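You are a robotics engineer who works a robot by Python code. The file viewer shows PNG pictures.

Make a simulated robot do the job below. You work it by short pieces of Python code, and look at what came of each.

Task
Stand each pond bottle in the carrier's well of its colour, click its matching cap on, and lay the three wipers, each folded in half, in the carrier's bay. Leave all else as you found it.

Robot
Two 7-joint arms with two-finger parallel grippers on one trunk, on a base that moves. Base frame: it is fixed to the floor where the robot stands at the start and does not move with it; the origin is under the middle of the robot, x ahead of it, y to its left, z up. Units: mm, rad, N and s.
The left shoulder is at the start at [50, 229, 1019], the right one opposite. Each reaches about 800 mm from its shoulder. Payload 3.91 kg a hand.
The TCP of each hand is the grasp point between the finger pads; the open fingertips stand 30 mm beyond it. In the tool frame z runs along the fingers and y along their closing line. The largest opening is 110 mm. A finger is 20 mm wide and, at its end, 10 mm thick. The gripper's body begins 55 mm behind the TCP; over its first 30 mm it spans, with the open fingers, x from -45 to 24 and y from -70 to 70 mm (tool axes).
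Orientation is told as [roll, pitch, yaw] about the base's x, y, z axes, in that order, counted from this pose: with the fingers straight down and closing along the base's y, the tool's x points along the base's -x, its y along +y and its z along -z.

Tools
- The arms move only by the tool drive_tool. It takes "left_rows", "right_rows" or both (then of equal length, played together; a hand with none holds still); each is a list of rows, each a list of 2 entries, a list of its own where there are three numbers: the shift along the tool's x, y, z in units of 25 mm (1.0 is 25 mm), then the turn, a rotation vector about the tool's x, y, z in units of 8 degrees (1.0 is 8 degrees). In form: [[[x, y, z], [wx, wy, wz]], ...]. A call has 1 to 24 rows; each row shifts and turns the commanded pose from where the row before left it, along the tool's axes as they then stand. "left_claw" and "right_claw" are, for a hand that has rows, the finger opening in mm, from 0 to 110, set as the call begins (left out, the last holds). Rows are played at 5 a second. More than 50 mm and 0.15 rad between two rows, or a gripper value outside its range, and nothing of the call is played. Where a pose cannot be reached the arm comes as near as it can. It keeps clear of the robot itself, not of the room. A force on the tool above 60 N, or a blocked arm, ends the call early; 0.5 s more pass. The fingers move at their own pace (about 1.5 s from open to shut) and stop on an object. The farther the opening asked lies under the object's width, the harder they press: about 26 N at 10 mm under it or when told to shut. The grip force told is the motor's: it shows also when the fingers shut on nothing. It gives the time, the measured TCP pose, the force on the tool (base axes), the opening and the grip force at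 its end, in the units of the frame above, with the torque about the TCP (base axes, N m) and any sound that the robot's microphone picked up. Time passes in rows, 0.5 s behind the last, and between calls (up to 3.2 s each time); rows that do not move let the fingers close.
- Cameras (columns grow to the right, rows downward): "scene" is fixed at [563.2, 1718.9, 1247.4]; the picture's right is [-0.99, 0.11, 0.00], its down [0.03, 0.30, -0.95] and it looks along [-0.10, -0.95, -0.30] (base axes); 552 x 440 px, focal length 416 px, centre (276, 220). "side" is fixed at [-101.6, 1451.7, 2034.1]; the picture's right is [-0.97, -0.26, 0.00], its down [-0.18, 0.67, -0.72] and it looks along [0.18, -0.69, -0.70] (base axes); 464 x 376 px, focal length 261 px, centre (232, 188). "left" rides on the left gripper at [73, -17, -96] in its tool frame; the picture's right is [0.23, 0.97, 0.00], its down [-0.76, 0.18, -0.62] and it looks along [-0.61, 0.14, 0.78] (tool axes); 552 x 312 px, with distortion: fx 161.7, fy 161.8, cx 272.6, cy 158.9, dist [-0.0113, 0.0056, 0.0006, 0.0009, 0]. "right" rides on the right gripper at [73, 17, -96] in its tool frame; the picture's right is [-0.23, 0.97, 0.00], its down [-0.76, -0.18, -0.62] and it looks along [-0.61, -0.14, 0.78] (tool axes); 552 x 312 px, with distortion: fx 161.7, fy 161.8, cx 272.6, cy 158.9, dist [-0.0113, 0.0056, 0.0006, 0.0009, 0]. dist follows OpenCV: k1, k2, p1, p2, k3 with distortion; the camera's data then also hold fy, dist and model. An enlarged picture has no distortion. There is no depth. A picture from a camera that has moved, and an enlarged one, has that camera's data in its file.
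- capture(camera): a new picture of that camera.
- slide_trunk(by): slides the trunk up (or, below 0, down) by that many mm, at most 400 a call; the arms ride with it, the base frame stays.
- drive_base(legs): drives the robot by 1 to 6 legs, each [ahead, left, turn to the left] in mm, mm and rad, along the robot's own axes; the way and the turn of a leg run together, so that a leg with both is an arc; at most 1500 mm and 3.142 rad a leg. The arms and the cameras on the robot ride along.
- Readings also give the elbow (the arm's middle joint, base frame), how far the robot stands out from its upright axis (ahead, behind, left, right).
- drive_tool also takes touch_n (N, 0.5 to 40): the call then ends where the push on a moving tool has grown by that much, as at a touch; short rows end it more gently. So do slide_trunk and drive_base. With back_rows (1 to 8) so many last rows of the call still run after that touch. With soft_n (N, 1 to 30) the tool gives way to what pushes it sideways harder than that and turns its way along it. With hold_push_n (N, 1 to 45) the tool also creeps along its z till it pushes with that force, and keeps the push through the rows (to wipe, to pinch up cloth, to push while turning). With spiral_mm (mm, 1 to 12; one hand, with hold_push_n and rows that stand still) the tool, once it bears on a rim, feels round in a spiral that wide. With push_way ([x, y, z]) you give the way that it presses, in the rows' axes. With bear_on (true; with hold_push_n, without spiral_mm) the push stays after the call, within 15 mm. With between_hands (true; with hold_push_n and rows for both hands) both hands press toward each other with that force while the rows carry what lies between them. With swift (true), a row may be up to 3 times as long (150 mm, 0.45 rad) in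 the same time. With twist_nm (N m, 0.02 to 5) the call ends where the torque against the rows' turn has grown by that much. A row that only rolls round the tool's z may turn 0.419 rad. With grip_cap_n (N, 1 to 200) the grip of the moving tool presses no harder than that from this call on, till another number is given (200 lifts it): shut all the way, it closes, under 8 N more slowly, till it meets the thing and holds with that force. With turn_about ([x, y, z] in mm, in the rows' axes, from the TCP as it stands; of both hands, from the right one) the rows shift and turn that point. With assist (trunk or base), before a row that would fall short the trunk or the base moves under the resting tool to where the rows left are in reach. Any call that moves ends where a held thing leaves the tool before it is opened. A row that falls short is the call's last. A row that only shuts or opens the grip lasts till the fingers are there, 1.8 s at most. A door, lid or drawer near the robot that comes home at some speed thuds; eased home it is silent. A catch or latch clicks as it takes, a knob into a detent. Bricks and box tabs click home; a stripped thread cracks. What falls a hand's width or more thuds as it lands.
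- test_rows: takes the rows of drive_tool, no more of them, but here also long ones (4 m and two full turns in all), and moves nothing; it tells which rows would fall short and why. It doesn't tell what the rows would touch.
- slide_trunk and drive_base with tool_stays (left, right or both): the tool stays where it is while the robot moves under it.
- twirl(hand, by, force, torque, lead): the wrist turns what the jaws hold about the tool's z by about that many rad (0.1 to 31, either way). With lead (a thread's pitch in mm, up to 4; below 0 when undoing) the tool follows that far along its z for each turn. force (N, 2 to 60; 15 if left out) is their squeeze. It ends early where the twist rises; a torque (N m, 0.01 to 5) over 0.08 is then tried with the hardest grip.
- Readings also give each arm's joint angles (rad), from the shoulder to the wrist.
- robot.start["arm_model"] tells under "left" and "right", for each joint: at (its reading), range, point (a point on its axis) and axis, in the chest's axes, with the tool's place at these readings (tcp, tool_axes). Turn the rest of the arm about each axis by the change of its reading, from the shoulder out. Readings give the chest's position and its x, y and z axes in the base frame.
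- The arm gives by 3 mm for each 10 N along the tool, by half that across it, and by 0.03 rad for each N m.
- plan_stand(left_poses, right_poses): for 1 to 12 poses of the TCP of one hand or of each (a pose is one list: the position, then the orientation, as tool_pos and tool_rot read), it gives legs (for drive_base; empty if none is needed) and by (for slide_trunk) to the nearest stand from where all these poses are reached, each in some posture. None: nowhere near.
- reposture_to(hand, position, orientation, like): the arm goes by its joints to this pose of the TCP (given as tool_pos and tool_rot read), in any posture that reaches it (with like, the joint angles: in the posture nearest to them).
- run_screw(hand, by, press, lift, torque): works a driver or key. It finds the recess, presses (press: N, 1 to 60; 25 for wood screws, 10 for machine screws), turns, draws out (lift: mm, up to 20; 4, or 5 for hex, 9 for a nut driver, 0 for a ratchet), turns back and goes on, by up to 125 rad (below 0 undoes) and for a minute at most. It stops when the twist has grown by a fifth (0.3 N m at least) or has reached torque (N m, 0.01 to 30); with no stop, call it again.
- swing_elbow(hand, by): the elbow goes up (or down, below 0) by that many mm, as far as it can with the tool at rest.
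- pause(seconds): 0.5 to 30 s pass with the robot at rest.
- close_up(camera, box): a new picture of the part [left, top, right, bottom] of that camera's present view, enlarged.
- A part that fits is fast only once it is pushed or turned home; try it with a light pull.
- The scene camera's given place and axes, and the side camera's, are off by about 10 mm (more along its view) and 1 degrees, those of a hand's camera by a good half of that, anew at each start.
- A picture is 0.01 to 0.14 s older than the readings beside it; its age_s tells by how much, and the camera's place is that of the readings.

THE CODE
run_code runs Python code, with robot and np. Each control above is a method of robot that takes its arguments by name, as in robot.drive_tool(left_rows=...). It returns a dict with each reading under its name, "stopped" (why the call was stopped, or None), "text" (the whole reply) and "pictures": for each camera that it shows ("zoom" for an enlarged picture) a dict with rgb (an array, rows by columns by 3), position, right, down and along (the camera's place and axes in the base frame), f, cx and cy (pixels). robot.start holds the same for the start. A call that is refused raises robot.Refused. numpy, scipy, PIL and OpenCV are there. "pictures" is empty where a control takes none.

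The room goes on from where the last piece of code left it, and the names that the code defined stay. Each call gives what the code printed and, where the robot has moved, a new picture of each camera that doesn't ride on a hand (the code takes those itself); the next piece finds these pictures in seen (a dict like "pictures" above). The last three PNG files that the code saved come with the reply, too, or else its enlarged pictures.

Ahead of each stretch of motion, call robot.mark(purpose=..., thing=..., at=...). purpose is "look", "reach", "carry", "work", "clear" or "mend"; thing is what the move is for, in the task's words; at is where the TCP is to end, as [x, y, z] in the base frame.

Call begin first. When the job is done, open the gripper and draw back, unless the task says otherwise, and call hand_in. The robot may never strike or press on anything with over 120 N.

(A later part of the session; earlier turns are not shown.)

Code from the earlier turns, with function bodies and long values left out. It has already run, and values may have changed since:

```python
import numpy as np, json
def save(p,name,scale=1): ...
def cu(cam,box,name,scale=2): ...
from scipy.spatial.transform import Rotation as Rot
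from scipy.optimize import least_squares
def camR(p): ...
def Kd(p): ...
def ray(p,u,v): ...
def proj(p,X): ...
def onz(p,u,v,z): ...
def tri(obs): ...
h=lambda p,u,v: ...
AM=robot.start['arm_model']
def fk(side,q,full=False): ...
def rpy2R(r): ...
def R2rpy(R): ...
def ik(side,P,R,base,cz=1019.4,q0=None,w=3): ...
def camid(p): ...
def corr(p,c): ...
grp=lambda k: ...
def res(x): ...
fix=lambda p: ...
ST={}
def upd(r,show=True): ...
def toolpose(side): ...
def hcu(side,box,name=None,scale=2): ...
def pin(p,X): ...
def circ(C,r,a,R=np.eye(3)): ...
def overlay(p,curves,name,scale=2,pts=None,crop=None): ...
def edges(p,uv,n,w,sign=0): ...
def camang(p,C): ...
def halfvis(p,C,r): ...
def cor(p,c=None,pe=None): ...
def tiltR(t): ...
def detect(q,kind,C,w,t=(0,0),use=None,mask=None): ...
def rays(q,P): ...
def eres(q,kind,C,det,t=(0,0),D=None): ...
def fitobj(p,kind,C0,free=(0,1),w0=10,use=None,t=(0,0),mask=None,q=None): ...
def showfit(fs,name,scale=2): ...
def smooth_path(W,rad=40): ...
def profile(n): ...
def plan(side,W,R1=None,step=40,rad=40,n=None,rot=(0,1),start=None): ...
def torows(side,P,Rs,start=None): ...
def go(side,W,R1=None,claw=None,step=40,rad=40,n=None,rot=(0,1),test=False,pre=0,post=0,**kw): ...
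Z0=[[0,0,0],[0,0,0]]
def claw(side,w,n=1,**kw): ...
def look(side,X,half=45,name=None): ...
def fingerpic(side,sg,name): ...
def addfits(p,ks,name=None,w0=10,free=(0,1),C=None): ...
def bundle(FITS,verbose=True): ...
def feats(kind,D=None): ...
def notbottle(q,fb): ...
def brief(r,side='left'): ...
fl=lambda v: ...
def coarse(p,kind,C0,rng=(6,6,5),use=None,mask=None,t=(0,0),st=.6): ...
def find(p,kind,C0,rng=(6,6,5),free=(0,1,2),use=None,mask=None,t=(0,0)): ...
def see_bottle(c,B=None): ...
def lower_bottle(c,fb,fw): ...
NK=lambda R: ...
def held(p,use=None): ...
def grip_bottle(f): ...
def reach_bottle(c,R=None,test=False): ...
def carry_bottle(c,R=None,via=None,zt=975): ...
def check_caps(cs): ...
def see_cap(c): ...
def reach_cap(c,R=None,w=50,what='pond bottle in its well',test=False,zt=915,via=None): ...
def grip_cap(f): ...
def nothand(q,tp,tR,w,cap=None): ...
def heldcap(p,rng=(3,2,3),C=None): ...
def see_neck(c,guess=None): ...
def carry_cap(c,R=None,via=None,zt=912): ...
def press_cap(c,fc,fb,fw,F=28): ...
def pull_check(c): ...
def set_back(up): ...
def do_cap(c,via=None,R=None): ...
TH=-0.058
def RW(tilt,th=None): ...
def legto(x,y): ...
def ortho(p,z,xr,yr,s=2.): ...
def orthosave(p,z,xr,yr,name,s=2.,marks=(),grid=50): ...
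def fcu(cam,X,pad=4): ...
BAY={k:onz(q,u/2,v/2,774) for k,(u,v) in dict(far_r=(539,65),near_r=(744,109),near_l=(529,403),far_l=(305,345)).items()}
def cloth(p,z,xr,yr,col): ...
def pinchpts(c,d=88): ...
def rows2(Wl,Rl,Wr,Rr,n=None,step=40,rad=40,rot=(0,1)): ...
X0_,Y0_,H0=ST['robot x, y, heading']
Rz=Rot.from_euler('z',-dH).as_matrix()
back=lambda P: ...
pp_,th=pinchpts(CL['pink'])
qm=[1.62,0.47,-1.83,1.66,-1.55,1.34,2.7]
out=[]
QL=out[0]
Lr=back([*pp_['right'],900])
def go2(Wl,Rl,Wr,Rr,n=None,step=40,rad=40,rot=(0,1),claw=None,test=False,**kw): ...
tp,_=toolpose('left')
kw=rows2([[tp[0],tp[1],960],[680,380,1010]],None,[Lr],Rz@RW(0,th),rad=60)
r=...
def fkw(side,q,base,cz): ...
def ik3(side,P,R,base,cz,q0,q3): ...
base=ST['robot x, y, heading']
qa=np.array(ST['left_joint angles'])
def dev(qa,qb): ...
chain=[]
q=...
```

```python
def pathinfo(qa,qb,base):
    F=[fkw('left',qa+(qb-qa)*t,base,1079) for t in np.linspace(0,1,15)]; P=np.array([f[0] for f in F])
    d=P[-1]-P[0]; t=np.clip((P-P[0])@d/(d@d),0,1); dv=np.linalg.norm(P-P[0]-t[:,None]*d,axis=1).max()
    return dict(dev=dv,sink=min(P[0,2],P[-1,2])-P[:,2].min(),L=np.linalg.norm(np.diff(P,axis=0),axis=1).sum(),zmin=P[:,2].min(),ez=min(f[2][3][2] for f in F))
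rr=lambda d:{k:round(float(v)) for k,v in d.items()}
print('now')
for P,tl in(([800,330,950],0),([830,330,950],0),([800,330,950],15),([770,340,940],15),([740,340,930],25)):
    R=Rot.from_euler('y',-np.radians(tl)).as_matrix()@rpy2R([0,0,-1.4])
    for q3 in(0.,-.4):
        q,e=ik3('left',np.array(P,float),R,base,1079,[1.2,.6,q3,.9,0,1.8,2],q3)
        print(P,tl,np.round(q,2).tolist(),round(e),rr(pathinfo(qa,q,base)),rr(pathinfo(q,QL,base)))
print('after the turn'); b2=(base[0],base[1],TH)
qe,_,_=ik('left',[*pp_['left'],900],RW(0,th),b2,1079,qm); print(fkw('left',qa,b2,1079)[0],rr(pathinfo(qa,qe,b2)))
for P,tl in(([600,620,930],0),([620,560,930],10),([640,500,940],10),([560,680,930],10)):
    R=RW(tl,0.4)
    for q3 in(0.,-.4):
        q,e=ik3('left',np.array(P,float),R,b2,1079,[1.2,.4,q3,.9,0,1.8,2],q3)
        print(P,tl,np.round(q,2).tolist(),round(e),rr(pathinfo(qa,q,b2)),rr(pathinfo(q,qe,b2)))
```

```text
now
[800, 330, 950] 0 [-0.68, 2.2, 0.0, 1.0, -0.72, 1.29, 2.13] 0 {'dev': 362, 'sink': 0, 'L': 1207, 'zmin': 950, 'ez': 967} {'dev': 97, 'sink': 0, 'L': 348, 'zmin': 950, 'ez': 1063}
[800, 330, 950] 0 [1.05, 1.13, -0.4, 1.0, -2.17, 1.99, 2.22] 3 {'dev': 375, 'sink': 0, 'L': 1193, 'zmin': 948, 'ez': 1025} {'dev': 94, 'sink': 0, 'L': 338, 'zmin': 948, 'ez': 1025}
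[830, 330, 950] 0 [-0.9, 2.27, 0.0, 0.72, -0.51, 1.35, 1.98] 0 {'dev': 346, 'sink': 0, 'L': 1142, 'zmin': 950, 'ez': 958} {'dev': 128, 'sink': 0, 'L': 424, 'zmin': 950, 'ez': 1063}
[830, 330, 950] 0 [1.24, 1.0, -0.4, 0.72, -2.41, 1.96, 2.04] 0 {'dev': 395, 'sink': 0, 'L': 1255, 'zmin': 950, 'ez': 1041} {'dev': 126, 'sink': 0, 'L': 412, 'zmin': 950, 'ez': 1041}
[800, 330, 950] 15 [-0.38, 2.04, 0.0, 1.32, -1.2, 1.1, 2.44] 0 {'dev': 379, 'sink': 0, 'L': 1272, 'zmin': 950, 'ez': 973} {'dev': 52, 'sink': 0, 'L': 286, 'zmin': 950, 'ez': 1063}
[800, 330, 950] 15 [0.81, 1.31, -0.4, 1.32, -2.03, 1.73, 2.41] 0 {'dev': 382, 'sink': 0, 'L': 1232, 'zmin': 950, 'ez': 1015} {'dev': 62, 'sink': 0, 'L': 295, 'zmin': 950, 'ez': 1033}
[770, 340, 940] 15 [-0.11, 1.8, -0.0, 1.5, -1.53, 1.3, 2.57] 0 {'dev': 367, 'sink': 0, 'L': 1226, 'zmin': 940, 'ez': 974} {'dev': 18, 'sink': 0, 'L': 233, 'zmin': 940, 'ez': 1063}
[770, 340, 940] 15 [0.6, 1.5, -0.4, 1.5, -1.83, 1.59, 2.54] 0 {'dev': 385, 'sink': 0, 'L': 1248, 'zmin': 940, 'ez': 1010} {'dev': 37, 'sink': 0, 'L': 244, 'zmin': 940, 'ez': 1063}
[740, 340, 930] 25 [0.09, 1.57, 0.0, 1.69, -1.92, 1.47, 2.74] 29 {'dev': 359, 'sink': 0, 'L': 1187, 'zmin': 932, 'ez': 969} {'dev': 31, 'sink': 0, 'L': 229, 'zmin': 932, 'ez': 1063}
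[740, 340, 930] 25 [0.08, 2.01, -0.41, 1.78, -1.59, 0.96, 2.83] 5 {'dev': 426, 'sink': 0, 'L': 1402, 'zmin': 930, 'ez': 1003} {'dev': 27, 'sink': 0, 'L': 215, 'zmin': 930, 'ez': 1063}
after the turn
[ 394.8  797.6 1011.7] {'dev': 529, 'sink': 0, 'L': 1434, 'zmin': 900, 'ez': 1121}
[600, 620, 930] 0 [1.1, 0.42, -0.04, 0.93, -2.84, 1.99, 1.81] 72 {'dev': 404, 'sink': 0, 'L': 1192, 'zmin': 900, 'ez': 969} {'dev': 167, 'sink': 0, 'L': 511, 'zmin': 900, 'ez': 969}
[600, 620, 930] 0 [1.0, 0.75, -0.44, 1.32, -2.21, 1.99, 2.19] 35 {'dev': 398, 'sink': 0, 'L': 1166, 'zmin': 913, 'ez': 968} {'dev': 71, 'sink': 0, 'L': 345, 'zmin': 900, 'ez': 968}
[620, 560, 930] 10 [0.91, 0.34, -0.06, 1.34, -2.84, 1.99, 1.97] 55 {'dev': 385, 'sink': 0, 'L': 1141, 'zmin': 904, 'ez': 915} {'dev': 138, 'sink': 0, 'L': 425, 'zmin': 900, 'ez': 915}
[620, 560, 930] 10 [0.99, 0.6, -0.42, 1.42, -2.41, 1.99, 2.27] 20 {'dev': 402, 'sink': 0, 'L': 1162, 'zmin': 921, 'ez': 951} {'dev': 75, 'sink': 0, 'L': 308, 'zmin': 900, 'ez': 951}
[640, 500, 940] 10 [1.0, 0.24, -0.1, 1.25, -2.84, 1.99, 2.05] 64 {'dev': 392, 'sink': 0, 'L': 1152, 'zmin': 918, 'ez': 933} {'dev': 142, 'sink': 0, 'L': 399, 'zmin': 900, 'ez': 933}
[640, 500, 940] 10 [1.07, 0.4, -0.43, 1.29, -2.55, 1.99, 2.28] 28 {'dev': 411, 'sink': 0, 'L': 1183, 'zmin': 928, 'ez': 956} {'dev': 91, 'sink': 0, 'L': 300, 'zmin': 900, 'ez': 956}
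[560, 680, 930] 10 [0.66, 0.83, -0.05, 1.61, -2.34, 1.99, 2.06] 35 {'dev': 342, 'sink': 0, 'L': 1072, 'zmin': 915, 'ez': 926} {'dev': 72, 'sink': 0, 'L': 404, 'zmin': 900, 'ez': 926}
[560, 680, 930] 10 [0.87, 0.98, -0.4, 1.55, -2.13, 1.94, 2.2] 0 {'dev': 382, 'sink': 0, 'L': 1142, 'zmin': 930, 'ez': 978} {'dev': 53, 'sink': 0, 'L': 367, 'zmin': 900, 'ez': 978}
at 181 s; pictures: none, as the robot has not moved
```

```python
flip=lambda q:np.array([q[0],q[1],q[2],q[3],q[4]+np.pi,-q[5],q[6]-np.pi])
QLf=flip(QL); qef=flip(qe); print(np.round(QLf,2).tolist(),fkw('left',QLf,base,1079)[0],np.round(qef,2).tolist())
print('direct now',rr(pathinfo(qa,QLf,base)),'direct after',rr(pathinfo(qa,qef,b2)))
from scipy.optimize import minimize
def bestvia(qa,qb,base):
    def cost(v):
        q=(qa+qb)/2; q=q.copy(); q[[0,1,2,3,5]]=v
        A,B=pathinfo(qa,q,base),pathinfo(q,qb,base)
        return A['L']+B['L']+5*max(0,930-min(A['zmin'],B['zmin'])) +3*max(0,830-min(A['ez'],B['ez']))+300*max(0,.25-v[1])+3*(max(0,A['sink']-25)+max(0,B['sink']-25))
    m=(qa+qb)/2; s=minimize(cost,[.7,m[1],m[2],1.6,m[5]],method='Nelder-Mead',options=dict(maxfev=250)); q=m.copy(); q[[0,1,2,3,5]]=s.x
    print(np.round(q,2).tolist(),fkw('left',q,base,1079)[0],'elbow',fkw('left',q,base,1079)[2][3],rr(pathinfo(qa,q,base)),rr(pathinfo(q,qb,base))); return q
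v1=bestvia(qa,QLf,base)
qe2=flip(ik('left',[*pp_['left'],950],RW(0,th),b2,1079,qm)[0]); v2=bestvia(qa,qe2,b2)
```

```text
[1.89, 1.81, -1.49, 2.21, 1.74, -1.92, -0.51] [545.2 339.9 979.9] [1.74, 0.55, -1.76, 1.69, 1.7, -1.46, -0.47]
direct now {'dev': 646, 'sink': 0, 'L': 1870, 'zmin': 980, 'ez': 1063} direct after {'dev': 687, 'sink': 0, 'L': 1937, 'zmin': 900, 'ez': 1121}
[-1.0, 1.86, 0.33, 0.26, 1.54, -0.37, 0.43] [ 978.   668.2 1069. ] elbow [ 532.6  487.8 1114. ] {'dev': 131, 'sink': 25, 'L': 585, 'zmin': 987, 'ez': 923} {'dev': 86, 'sink': 17, 'L': 590, 'zmin': 963, 'ez': 1063}
[-0.3, 0.73, 0.16, 2.35, 1.56, 0.61, 0.45] [ 464.4  581.1 1083.6] elbow [ 70.1 692.7 854.9] {'dev': 247, 'sink': 12, 'L': 794, 'zmin': 999, 'ez': 831} {'dev': 154, 'sink': 20, 'L': 622, 'zmin': 930, 'ez': 842}
at 181 s; pictures: none, as the robot has not moved
```

```python
try:
    r=upd(robot.reposture_to(hand='left',position=[545,340,980],orientation=[0,0,-1.80],like=[float(v) for v in QLf]),False); brief(r,'both')
except robot.Refused as e:
    print('refused',e)
    rg=np.array(AM['left']['range']); rs=np.random.default_rng(0); sols=[]
    def pinfo(qa,qb,base,n=9):
        F=[fkw('left',qa+(qb-qa)*t,base,1079) for t in np.linspace(0,1,n)]; P=np.array([f[0] for f in F]); E=np.array([f[2][3] for f in F]); Wr=np.array([f[2][5] for f in F])
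        d=P[-1]-P[0]; t=np.clip((P-P[0])@d/(d@d),0,1); dv=np.linalg.norm(P-P[0]-t[:,None]*d,axis=1).max()
        return dict(dev=dv,sink=min(P[0,2],P[-1,2])-P[:,2].min(),L=np.linalg.norm(np.diff(P,axis=0),axis=1).sum(),zmin=min(P[:,2].min(),Wr[:,2].min()),ez=E[:,2].min(),er=np.linalg.norm(E[:,:2]-base[:2],axis=1).min())
    def bestvia2(qa,qb,base,starts):
        def cost(q):
            A,B=pinfo(qa,q,base),pinfo(q,qb,base)
            return A['L']+B['L']+5*max(0,930-min(A['zmin'],B['zmin']))+3*max(0,840-min(A['ez'],B['ez']))+3*max(0,270-min(A['er'],B['er']))+3*(max(0,A['sink']-25)+max(0,B['sink']-25))+3*(max(0,A['dev']-160)+max(0,B['dev']-160))
        for s0 in starts:
            s=minimize(cost,s0,method='SLSQP',bounds=[(a+.05,b-.05) for a,b in rg],options=dict(maxiter=25,eps=1e-3)); q=s.x
            print(round(s.fun),np.round(q,2).tolist(),fkw('left',q,base,1079)[0],'elbow',fkw('left',q,base,1079)[2][3],rr(pinfo(qa,q,base)),rr(pinfo(q,qb,base))); sols.append(q)
    bestvia2(qa,QLf,base,[v1,[.3,.6,0,1.9,1.5,0,.4],[0.2,1.2,0,1.5,1.5,0,.4]])
```

```text
refused it found no way there; nothing moved
945 [-0.77, 1.72, 0.55, 0.09, 2.81, -1.77, 0.89] [ 818.6  535.2 1036.7] elbow [ 515.6  522.5 1108.3] {'dev': 155, 'sink': 25, 'L': 585, 'zmin': 980, 'ez': 926, 'er': 441} {'dev': 48, 'sink': 0, 'L': 360, 'zmin': 980, 'ez': 1063, 'er': 535}
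1473 [0.78, 0.56, -0.58, 1.37, 1.09, 1.6, 0.31] [ 640.3  104.6 1137.1] elbow [497.1 312.  899.2] {'dev': 215, 'sink': 0, 'L': 624, 'zmin': 962, 'ez': 899, 'er': 441} {'dev': 163, 'sink': 0, 'L': 674, 'zmin': 962, 'ez': 899, 'er': 458}
1529 [0.53, 0.85, -0.36, 1.47, 0.91, 1.4, 0.47] [ 667.7  175.6 1140.7] elbow [502.2 420.1 907.1] {'dev': 242, 'sink': 0, 'L': 668, 'zmin': 951, 'ez': 907, 'er': 441} {'dev': 161, 'sink': 0, 'L': 611, 'zmin': 951, 'ez': 907, 'er': 488}
at 181 s; pictures: scene, side
```

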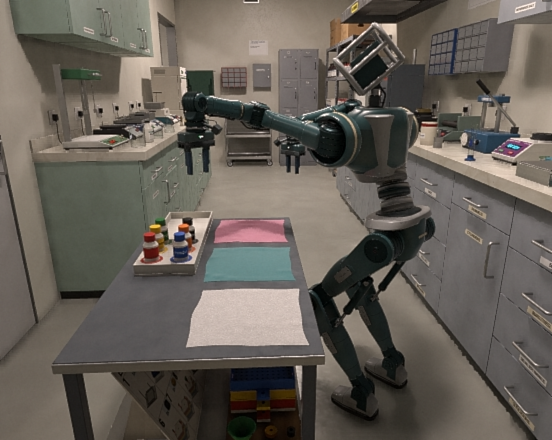

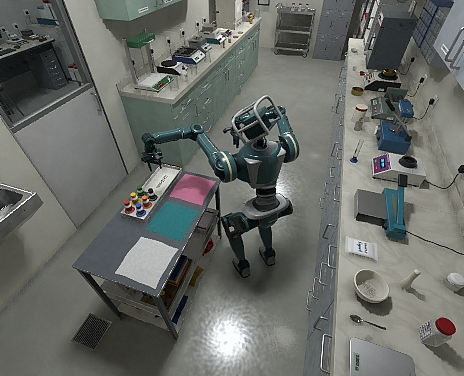

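```python
rg[3,0]=.42; rg[4,1]=2.6; sols=[]
bestvia2(qa,QLf,base,[[-0.77,1.72,0.55,0.5,2.5,-1.6,0.89]])
v=sols[0]; Pv,Rv,_=fkw('left',v,base,1079)
for t in np.linspace(0,1,9):
    P,R,pts=fkw('left',qa+(v-qa)*t,base,1079); print(P,R[:,2].round(2).tolist(),'elbow',pts[3],'wrist',pts[5])
print(Pv,R2rpy(Rv).round(3).tolist())
```

```text
1018 [-0.3, 1.38, 0.83, 0.47, 2.55, -1.63, 0.78] [ 814.6  503.4 1032.7] elbow [ 483.6  564.  1033. ] {'dev': 160, 'sink': 25, 'L': 587, 'zmin': 987, 'ez': 923, 'er': 441} {'dev': 133, 'sink': 0, 'L': 431, 'zmin': 980, 'ez': 1033, 'er': 535}
[ 678.3  375.3 1011.7] [-0.0, -0.0, -1.0] elbow [ 473.5  162.1 1150.3] wrist [ 678.6  375.8 1201.7]
[762.4 486.1 986.8] [0.23, 0.46, -0.86] elbow [ 509.9  196.  1072.3] wrist [ 718.7  398.1 1149.4]
[ 832.1  573.7 1007.9] [0.45, 0.76, -0.48] elbow [ 527.1  248.7 1002.5] wrist [ 747.3  429.7 1098.3]
[ 888.2  613.9 1049.5] [0.65, 0.76, -0.02] elbow [527.8 315.  950.7] wrist [ 764.7  469.5 1052.9]
[ 926.2  607.  1081.3] [0.81, 0.48, 0.34] elbow [517.3 387.  923.3] wrist [ 772.2  515.9 1017.4]
[ 938.8  572.8 1086.5] [0.88, 0.03, 0.48] elbow [502.  455.8 922.5] wrist [771.8 566.2 996. ]
[ 921.3  535.7 1068.8] [0.81, -0.42, 0.4] elbow [488.2 512.4 945.6] wrist [766.7 615.6 992.4]
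[ 876.5  511.6 1045. ] [0.61, -0.77, 0.19] elbow [481.  549.8 985.7] wrist [ 760.8  657.7 1008.2]
[ 814.6  503.4 1032.7] [0.29, -0.95, -0.05] elbow [ 483.6  564.  1033. ] wrist [ 758.8  684.8 1041.4]
[ 814.6  503.4 1032.7] [-1.51, 0.718, 0.338]
at 181 s; pictures: none, as the robot has not moved
```

```python
try:
    r=upd(robot.reposture_to(hand='left',position=fl(Pv),orientation=[float(a) for a in R2rpy(Rv)],like=[float(a) for a in v]),False); brief(r,'left')
    r=upd(robot.reposture_to(hand='left',position=[545,340,980],orientation=[0,0,-1.80],like=[float(v) for v in QLf]),False); brief(r,'both')
except robot.Refused as e: print('refused',e)
```

```text
L t 188.2 pos [814.6, 503.5, 1033.0] rot [-1.513, 0.716, 0.338] F [2.7, 0.8, -0.6] T [-0.14, -0.1, -0.3] open 49.9 grip 0.1 q [-0.29, 1.35, 0.89, 0.52, 2.48, -1.61, 0.81]
L t 192.7 pos [545.1, 339.9, 979.8] rot [0.0, 0.004, -1.801] F [-0.1, 0.0, 0.0] T [0.0, -0.03, -0.01] open 49.9 grip 0.2 q [1.78, 1.8, -1.4, 2.21, 1.76, -1.91, -0.5]
R t 192.7 pos [296.9, -138.6, 900.0] rot [0.002, -0.002, -2.456] F [0.2, -0.3, -0.4] T [0.03, 0.03, -0.01] open 39.8 grip 0.0 q [1.83, 0.4, -1.86, 1.64, -1.34, 1.37, -0.36]
at 193 s; pictures: scene, side
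```

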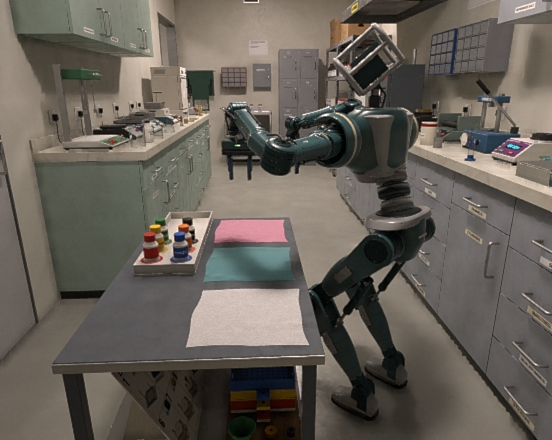

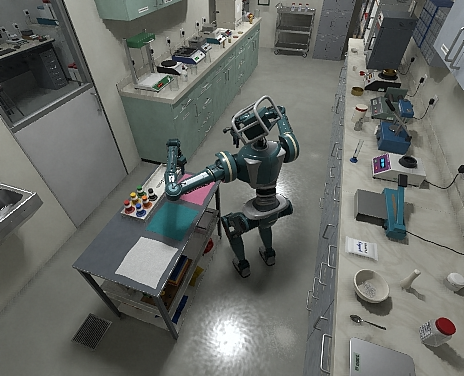

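```python
r=upd(robot.drive_base(legs=[[0,0,float(TH-ST['robot x, y, heading'][2]+.005)]],tool_stays='left'),False); brief(r,'both'); print(r['robot x, y, heading'],r['chest position'],r['left_elbow'],r['right_elbow'])
R_=RW(0,th)
go2([[*pp_['left'],830],[*pp_['left'],769]],R_,[[*pp_['right'],830],[*pp_['right'],769]],R_,test=True)
```

```text
L t 199.7 pos [544.2, 342.4, 980.1] rot [0.001, 0.0, -1.794] F [-0.2, 0.1, 0.0] T [-0.01, -0.02, -0.01] open 49.9 grip 0.0 q [1.72, 0.48, -1.48, 1.52, 1.69, -1.73, -0.7]
R t 199.7 pos [505.4, 170.6, 900.1] rot [0.002, -0.002, -1.639] F [0.1, 0.2, -0.3] T [-0.04, 0.01, 0.0] open 39.8 grip 0.1 q [1.83, 0.4, -1.86, 1.64, -1.34, 1.37, -0.36]
[43.3, 259.0, -0.049] [44.4, 256.7, 1076.1] [390.9, 596.0, 1118.9] [365.0, -89.1, 1145.8]
8 every row is in reach
at 200 s; pictures: scene, side
```

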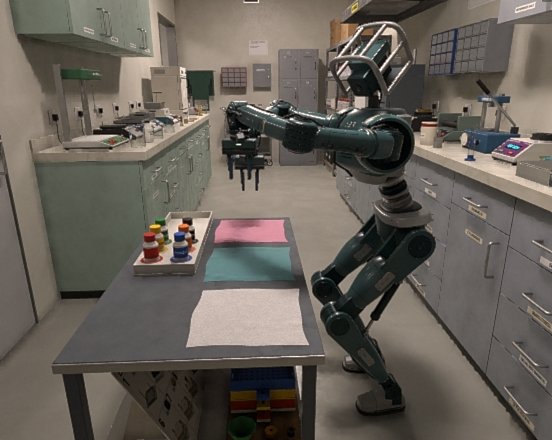

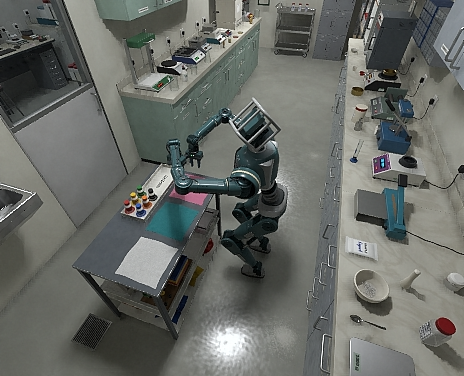

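```python
r=go2([[*pp_['left'],860],[*pp_['left'],790]],R_,[[*pp_['right'],850],[*pp_['right'],790]],R_,claw=40,rad=60,rot=(0,.7))
def tipP(side):
    tp,tR=toolpose(side); return tp+tR[:,2]*30
sc=fcu('scene',[[370,100,740],[660,100,740],[390,400,740],[660,400,740],[500,170,860]])
cv=[]
for s in('left','right'):
    tp,tR=toolpose(s); w=ST[s+'_opening']/2
    for sg in(1,-1): cv+=[tp+np.c_[np.full(40,x),np.full(40,sg*(w+.7)),np.linspace(-10,30,40)]@tR.T for x in(-9.5,9.5)]
overlay(fix(sc),cv,'a.png')
HL=hcu('left',[0,0,552,312],'b.png'); HR=hcu('right',[0,0,552,312],'c.png')
```

```text
L t 201.8 pos [519.6, 342.3, 789.9] rot [0.002, 0.0, -1.649] F [0.0, 0.2, 0.1] T [-0.02, 0.0, 0.0] open 40.0 grip 0.1 q [1.41, 0.52, -1.65, 1.63, 1.42, -1.42, -0.48]
R t 201.8 pos [502.9, 166.6, 789.8] rot [0.0, -0.002, -1.647] F [0.5, -0.4, -0.3] T [0.06, 0.07, 0.0] open 39.8 grip 0.1 q [1.64, 0.37, -1.97, 1.61, -1.52, 1.2, -0.32]
at 202 s; pictures: scene, side, a.png, b.png, c.png
```

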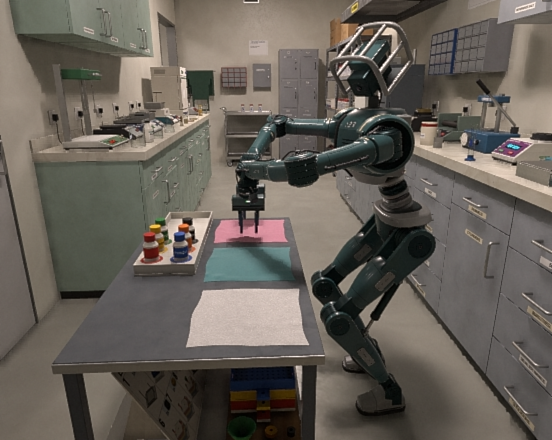

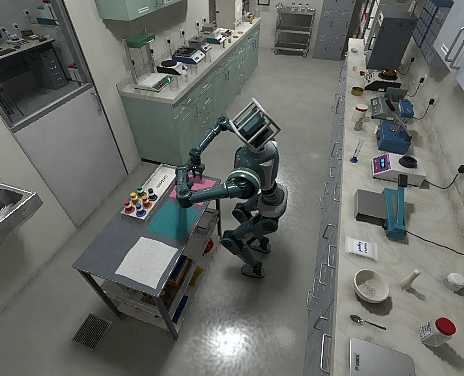

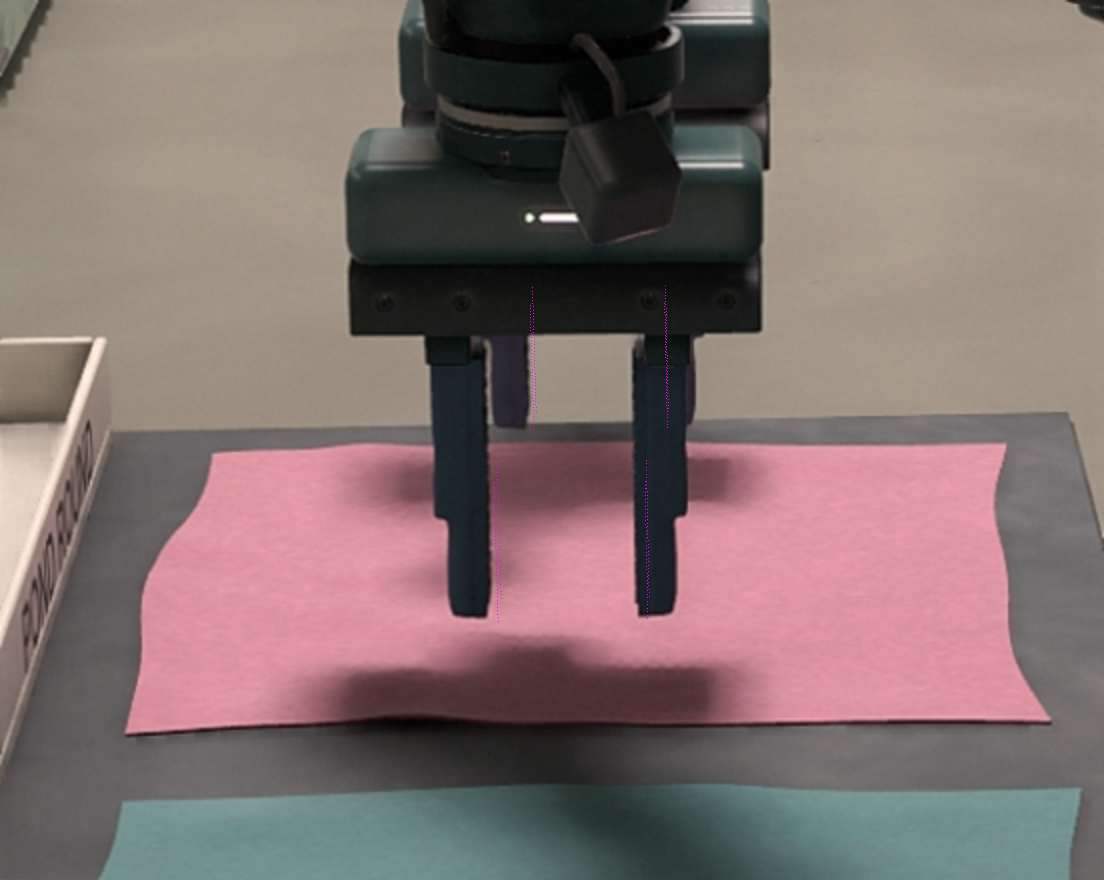

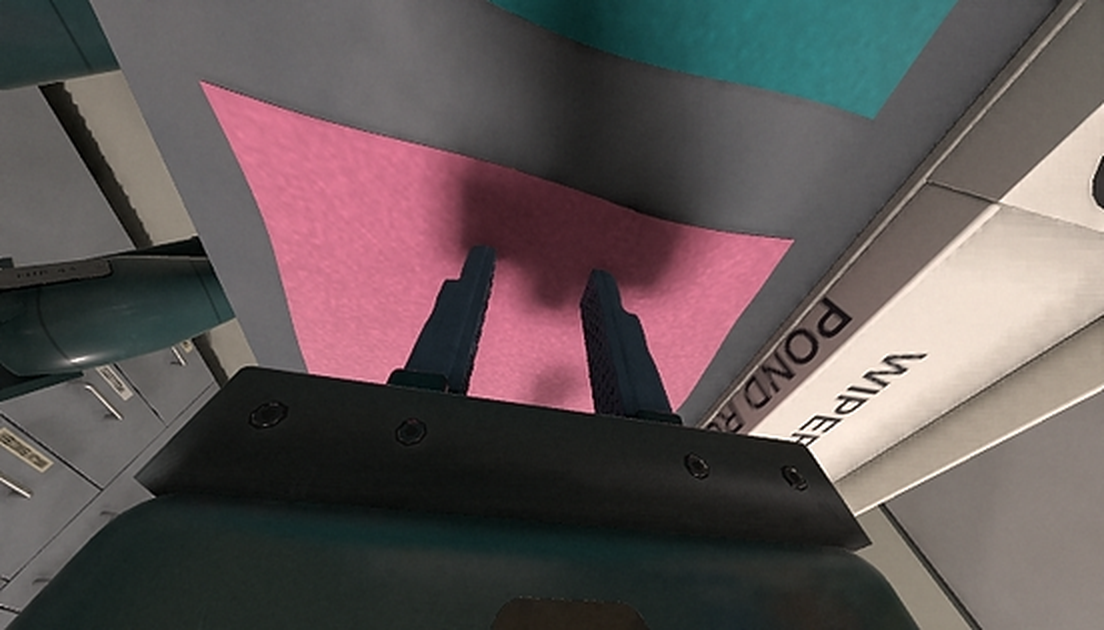

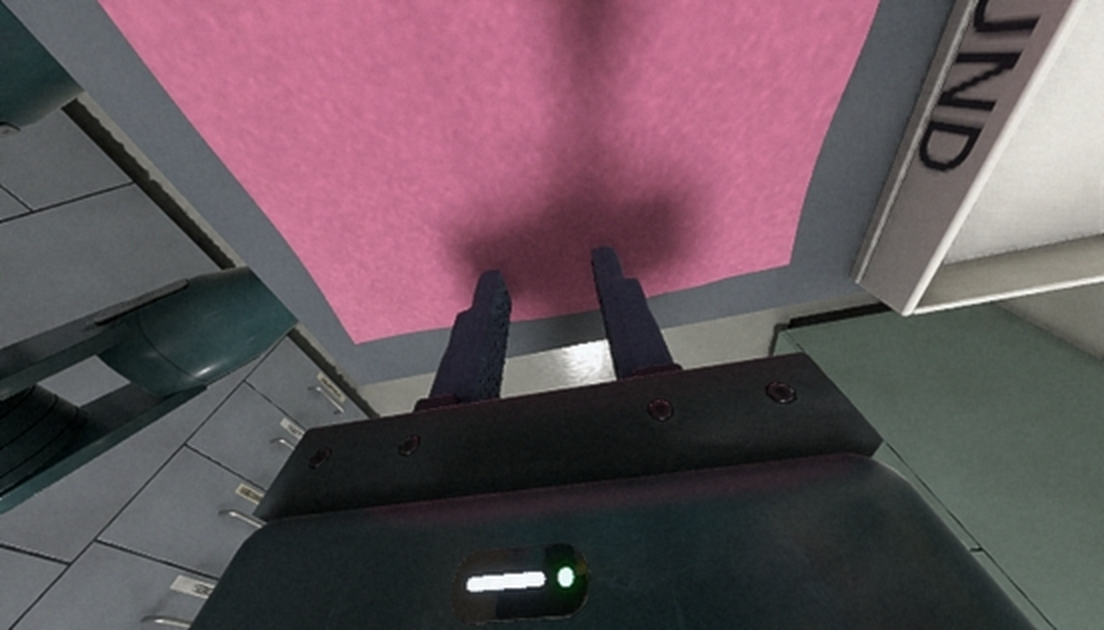

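```python
from scipy.interpolate import PchipInterpolator
BC=np.mean([v[:2] for v in BAY.values()],0); BTH=-0.061; print(BC)
def frame(th): return np.array([np.cos(th),np.sin(th)]),np.array([-np.sin(th),np.cos(th)])   # across (ahead), along (left)
OFF={'left':np.array([-2.5,0,0]),'right':np.array([-1.5,0,0])}
HALF=88.
def pairpose(c,z,tilt,th,half=None):
    v,u=frame(th); R=RW(tilt,th); half=HALF if half is None else half
    return {s:(np.r_[np.array(c)+sg*half*u,z]+OFF[s]-R[:,2]*30,R) for s,sg in(('left',1),('right',-1))}
def pairnow():
    L,R_=tipP('left')-OFF['left'],tipP('right')-OFF['right']; d=L-R_; th=-np.arctan2(d[0],d[1]); z=toolpose('left')[1][:,2]
    return [*((L+R_)/2),np.degrees(np.arcsin(z[:2]@frame(th)[0])),th,np.linalg.norm(d[:2])/2]
def bay(b,z,tilt,a=0,half=None): v,u=frame(BTH); return [*(BC+v*b+u*a),z,tilt,BTH,HALF if half is None else half]
def pairrows(keys,step=30,n=None):
    K=np.array([pairnow()]+list(keys),float)
    ds=np.maximum(np.linalg.norm(np.diff(K[:,:3],axis=0),axis=1),np.abs(np.diff(K[:,3]))*step/6.5); s=np.r_[0,np.cumsum(np.maximum(ds,1e-3))]
    f=PchipInterpolator(s,K)
    if n is None:
        n=1
        while n<24 and np.diff(np.r_[0,profile(n)]).max()*s[-1]>step: n+=1
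    Q=f(profile(n)*s[-1]); P=[pairpose(q[:2],q[2],q[3],q[4],q[5]) for q in Q]
    return {s+'_rows':torows(s,[p[s][0] for p in P],[p[s][1] for p in P]) for s in('left','right')}
def pair(keys,step=30,n=None,test=False,claw=None,**kw):
    a=pairrows(keys,step,n)
    if test: print(len(a['left_rows']),robot.test_rows(**a)['text']); return
    if claw is not None: a['left_claw']=a['right_claw']=claw
    r=upd(robot.drive_tool(**a,**kw),False); brief(r,'both'); return r
c=pairnow(); print(c)
for b,tl in((100,50),(105,55),(112,62),(120,68)):
    print(b,tl); pair([[c[0],c[1],900,0,c[4],HALF],bay(b,905,tl),bay(b,865,tl),bay(30,815,42),bay(-40,762,28)],step=45,test=True)
```

```text
[748.8 252.5]
[np.float64(513.2776243928457), np.float64(254.41774336482666), np.float64(759.85005999998), np.float64(0.11456247979972489), np.float64(-0.10073252216958382), np.float64(88.32531067820419)]
100 50
19 every row is in reach
105 55
19 every row is in reach
112 62
22 every row is in reach
120 68
23 every row is in reach
at 202 s; pictures: scene, side
```

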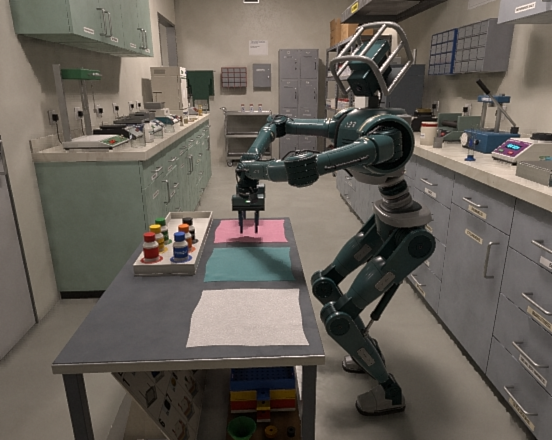

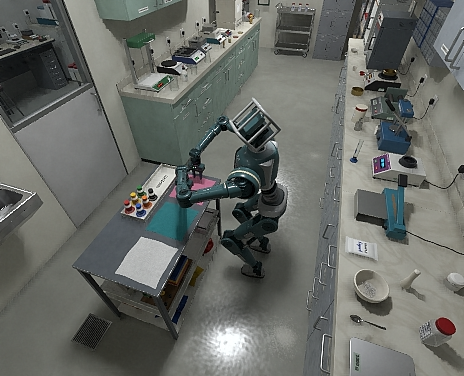

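```python
def touchdown(pp,R,F=4):
    T={s:np.r_[pp[s],774]+OFF[s] for s in pp}
    go2([T['left']],None,[T['right']],None,step=10)
    r=upd(robot.drive_tool(left_rows=[Z0]*3,right_rows=[Z0]*3,hold_push_n=F),False); brief(r,'both'); return r
robot.mark(purpose='work',thing='pink wiper',at=fl([*pp_['left'],770]))
r=touchdown(pp_,R_)
```

```text
L t 202.5 pos [516.2, 342.2, 773.8] rot [0.003, 0.0, -1.648] F [-0.1, -0.1, 0.0] T [0.01, -0.02, -0.01] open 40.0 grip 0.0 q [1.38, 0.52, -1.66, 1.62, 1.39, -1.39, -0.47]
R t 202.5 pos [501.3, 167.0, 774.7] rot [0.0, -0.002, -1.647] F [0.1, -0.1, -0.1] T [0.02, 0.03, 0.0] open 39.8 grip 0.0 q [1.61, 0.36, -1.98, 1.6, -1.54, 1.18, -0.32]
L t 203.4 pos [515.6, 342.8, 769.7] rot [0.002, 0.0, -1.648] F [-0.1, 0.2, 0.2] T [-0.02, -0.01, -0.01] open 40.0 grip 0.1 q [1.37, 0.52, -1.67, 1.62, 1.38, -1.39, -0.48]
R t 203.4 pos [501.4, 167.2, 770.5] rot [0.0, 0.0, -1.647] F [-0.3, -0.3, 2.1] T [-0.01, 0.07, 0.01] open 39.8 grip 0.2 q [1.6, 0.36, -1.98, 1.59, -1.54, 1.17, -0.32]
at 203 s; pictures: scene, side
```

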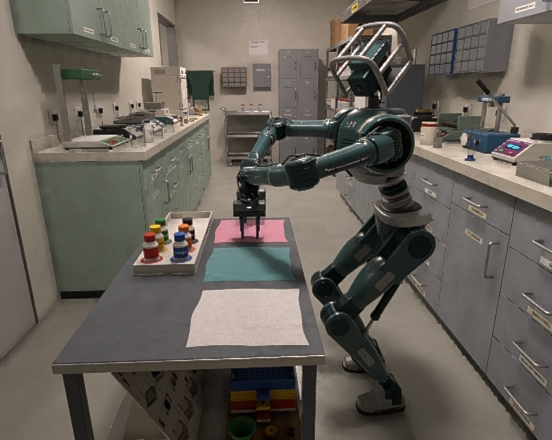

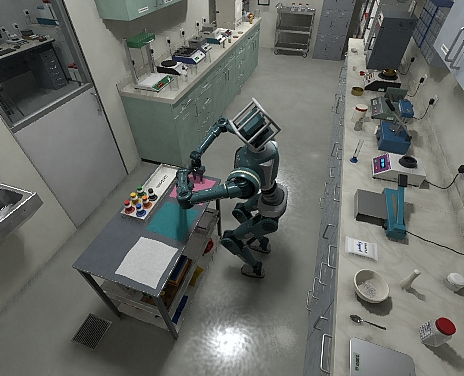

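```python
r=upd(robot.drive_tool(left_rows=[Z0]*5,right_rows=[Z0]*5,hold_push_n=4),False); brief(r,'both')
if min(r['left_wrist_force'][2],r['right_wrist_force'][2])>2:
    r=upd(robot.drive_tool(left_rows=[Z0]*3,right_rows=[Z0]*3,hold_push_n=4,left_claw=0,right_claw=0),False); brief(r,'both')
    sc=fcu('scene',[[370,100,740],[660,100,740],[390,400,740],[660,400,740],[500,170,860]]); save(sc,'a.png',2)
    HL=hcu('left',[80,20,470,240],'b.png'); HR=hcu('right',[80,0,470,220],'c.png')
```

```text
L t 204.5 pos [516.0, 342.5, 768.7] rot [0.0, 0.0, -1.649] F [-0.3, 0.7, 4.6] T [0.03, 0.08, -0.02] open 40.0 grip 0.0 q [1.37, 0.51, -1.67, 1.61, 1.38, -1.39, -0.48]
R t 204.5 pos [501.4, 167.2, 770.4] rot [-0.002, -0.002, -1.647] F [-0.4, -0.6, 4.1] T [-0.03, 0.09, 0.01] open 39.8 grip 0.2 q [1.6, 0.36, -1.98, 1.59, -1.54, 1.17, -0.32]
L t 210.1 pos [515.7, 342.0, 768.6] rot [0.0, 0.0, -1.651] F [-2.0, 0.9, 4.1] T [0.01, 0.04, -0.01] open 0.4 grip 0.6 q [1.37, 0.51, -1.66, 1.61, 1.38, -1.39, -0.48]
R t 210.1 pos [499.6, 168.1, 770.5] rot [-0.002, -0.002, -1.647] F [-2.5, 0.8, 3.8] T [0.02, 0.09, -0.03] open 2.4 grip 7.5 q [1.6, 0.36, -1.98, 1.59, -1.54, 1.17, -0.32]
at 210 s; pictures: scene, side, a.png, b.png, c.png
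```

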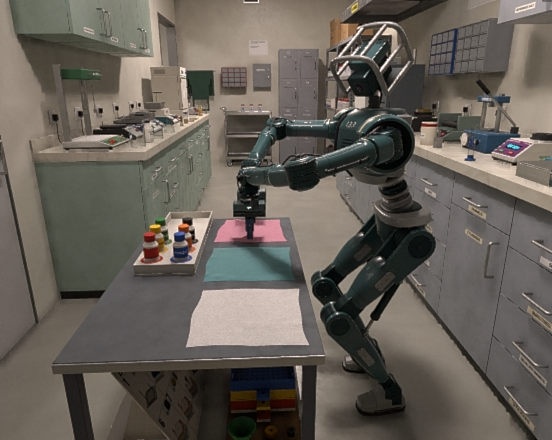

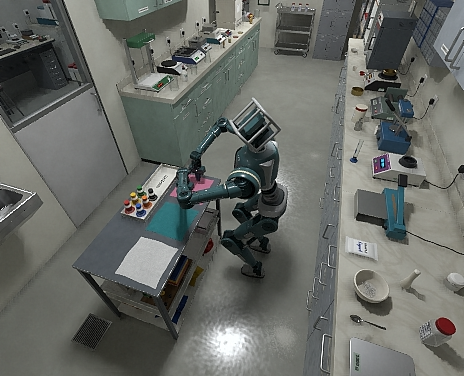

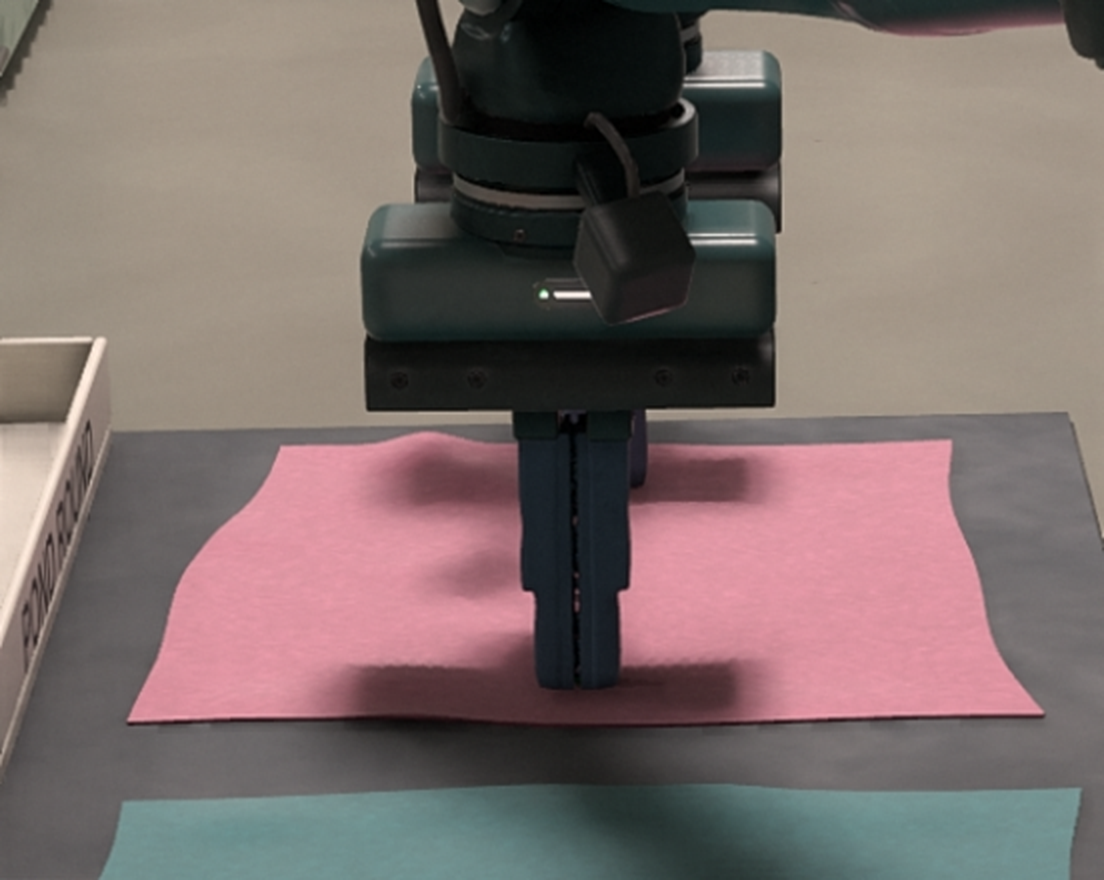

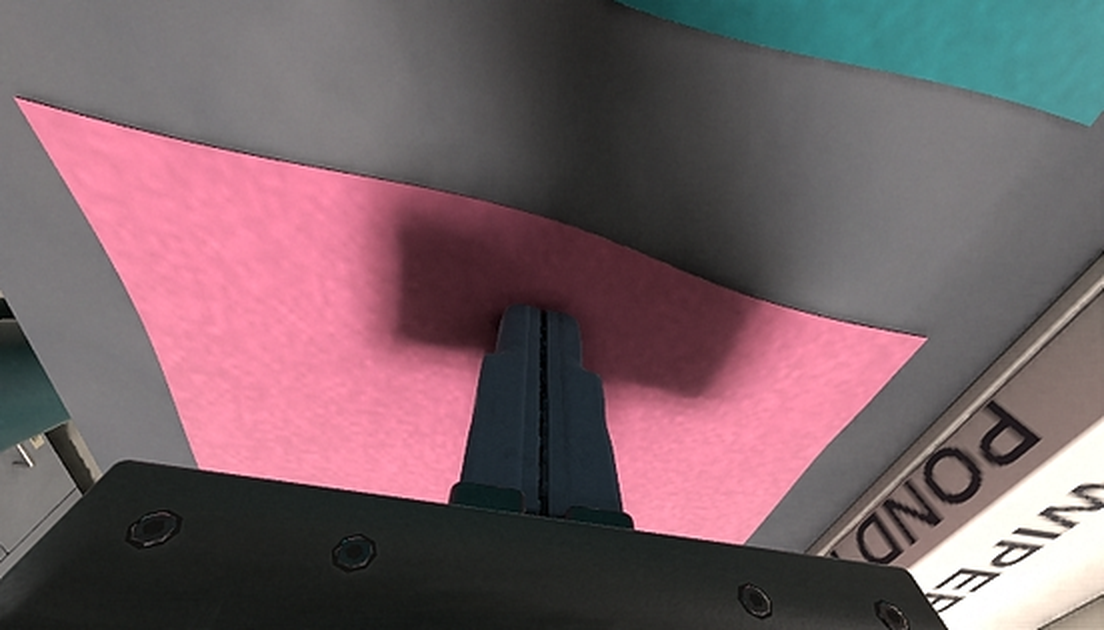

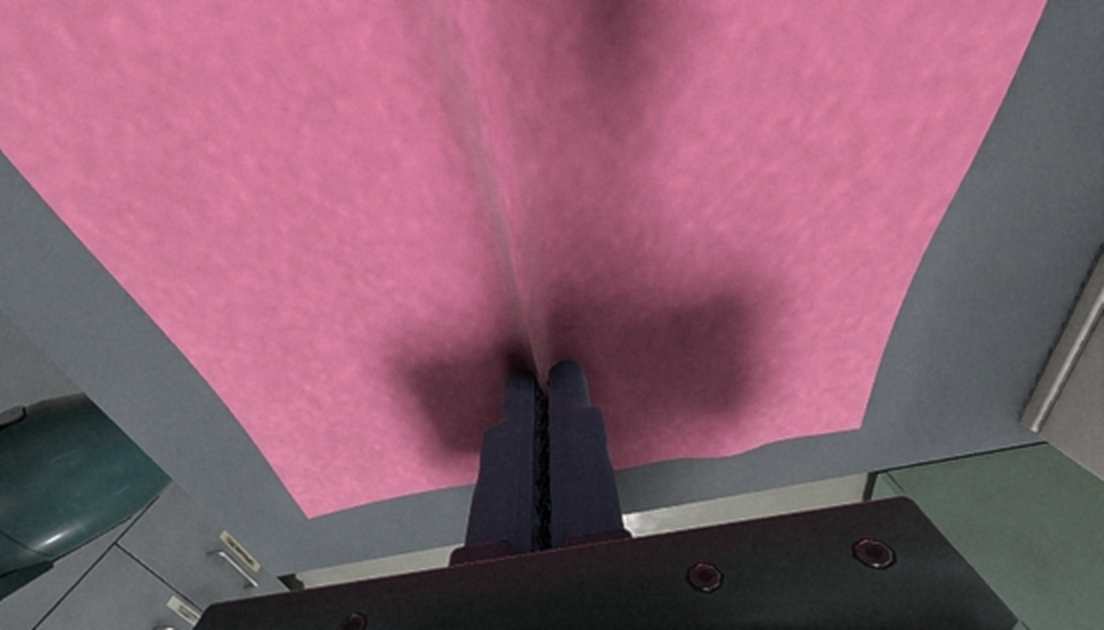

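```python
robot.mark(purpose='mend',thing='pink wiper',at=fl([*pp_['left'],770]))
tp,_=toolpose('left')
r=go('left',[tp+[0,0,17]],None,n=3,claw=40); brief(r,'right')
sc=fcu('scene',[[370,100,740],[660,100,740],[390,400,740],[660,400,740],[500,170,860]]); save(sc,'a.png',2)
HL=hcu('left',[80,20,470,240],'b.png'); HR=hcu('right',[80,0,470,220],'c.png')
```

```text
L t 211.0 pos [515.6, 341.7, 784.4] rot [0.0, 0.002, -1.651] F [0.0, 0.2, 0.1] T [-0.01, -0.01, -0.01] open 40.5 grip 0.2 q [1.39, 0.52, -1.65, 1.63, 1.4, -1.42, -0.47]
R t 211.0 pos [499.6, 168.1, 770.5] rot [-0.002, -0.002, -1.647] F [-2.7, 0.7, 4.3] T [0.05, 0.13, -0.03] open 2.4 grip 8.1 q [1.6, 0.36, -1.98, 1.6, -1.54, 1.17, -0.32]
at 211 s; pictures: scene, side, a.png, b.png, c.png
```

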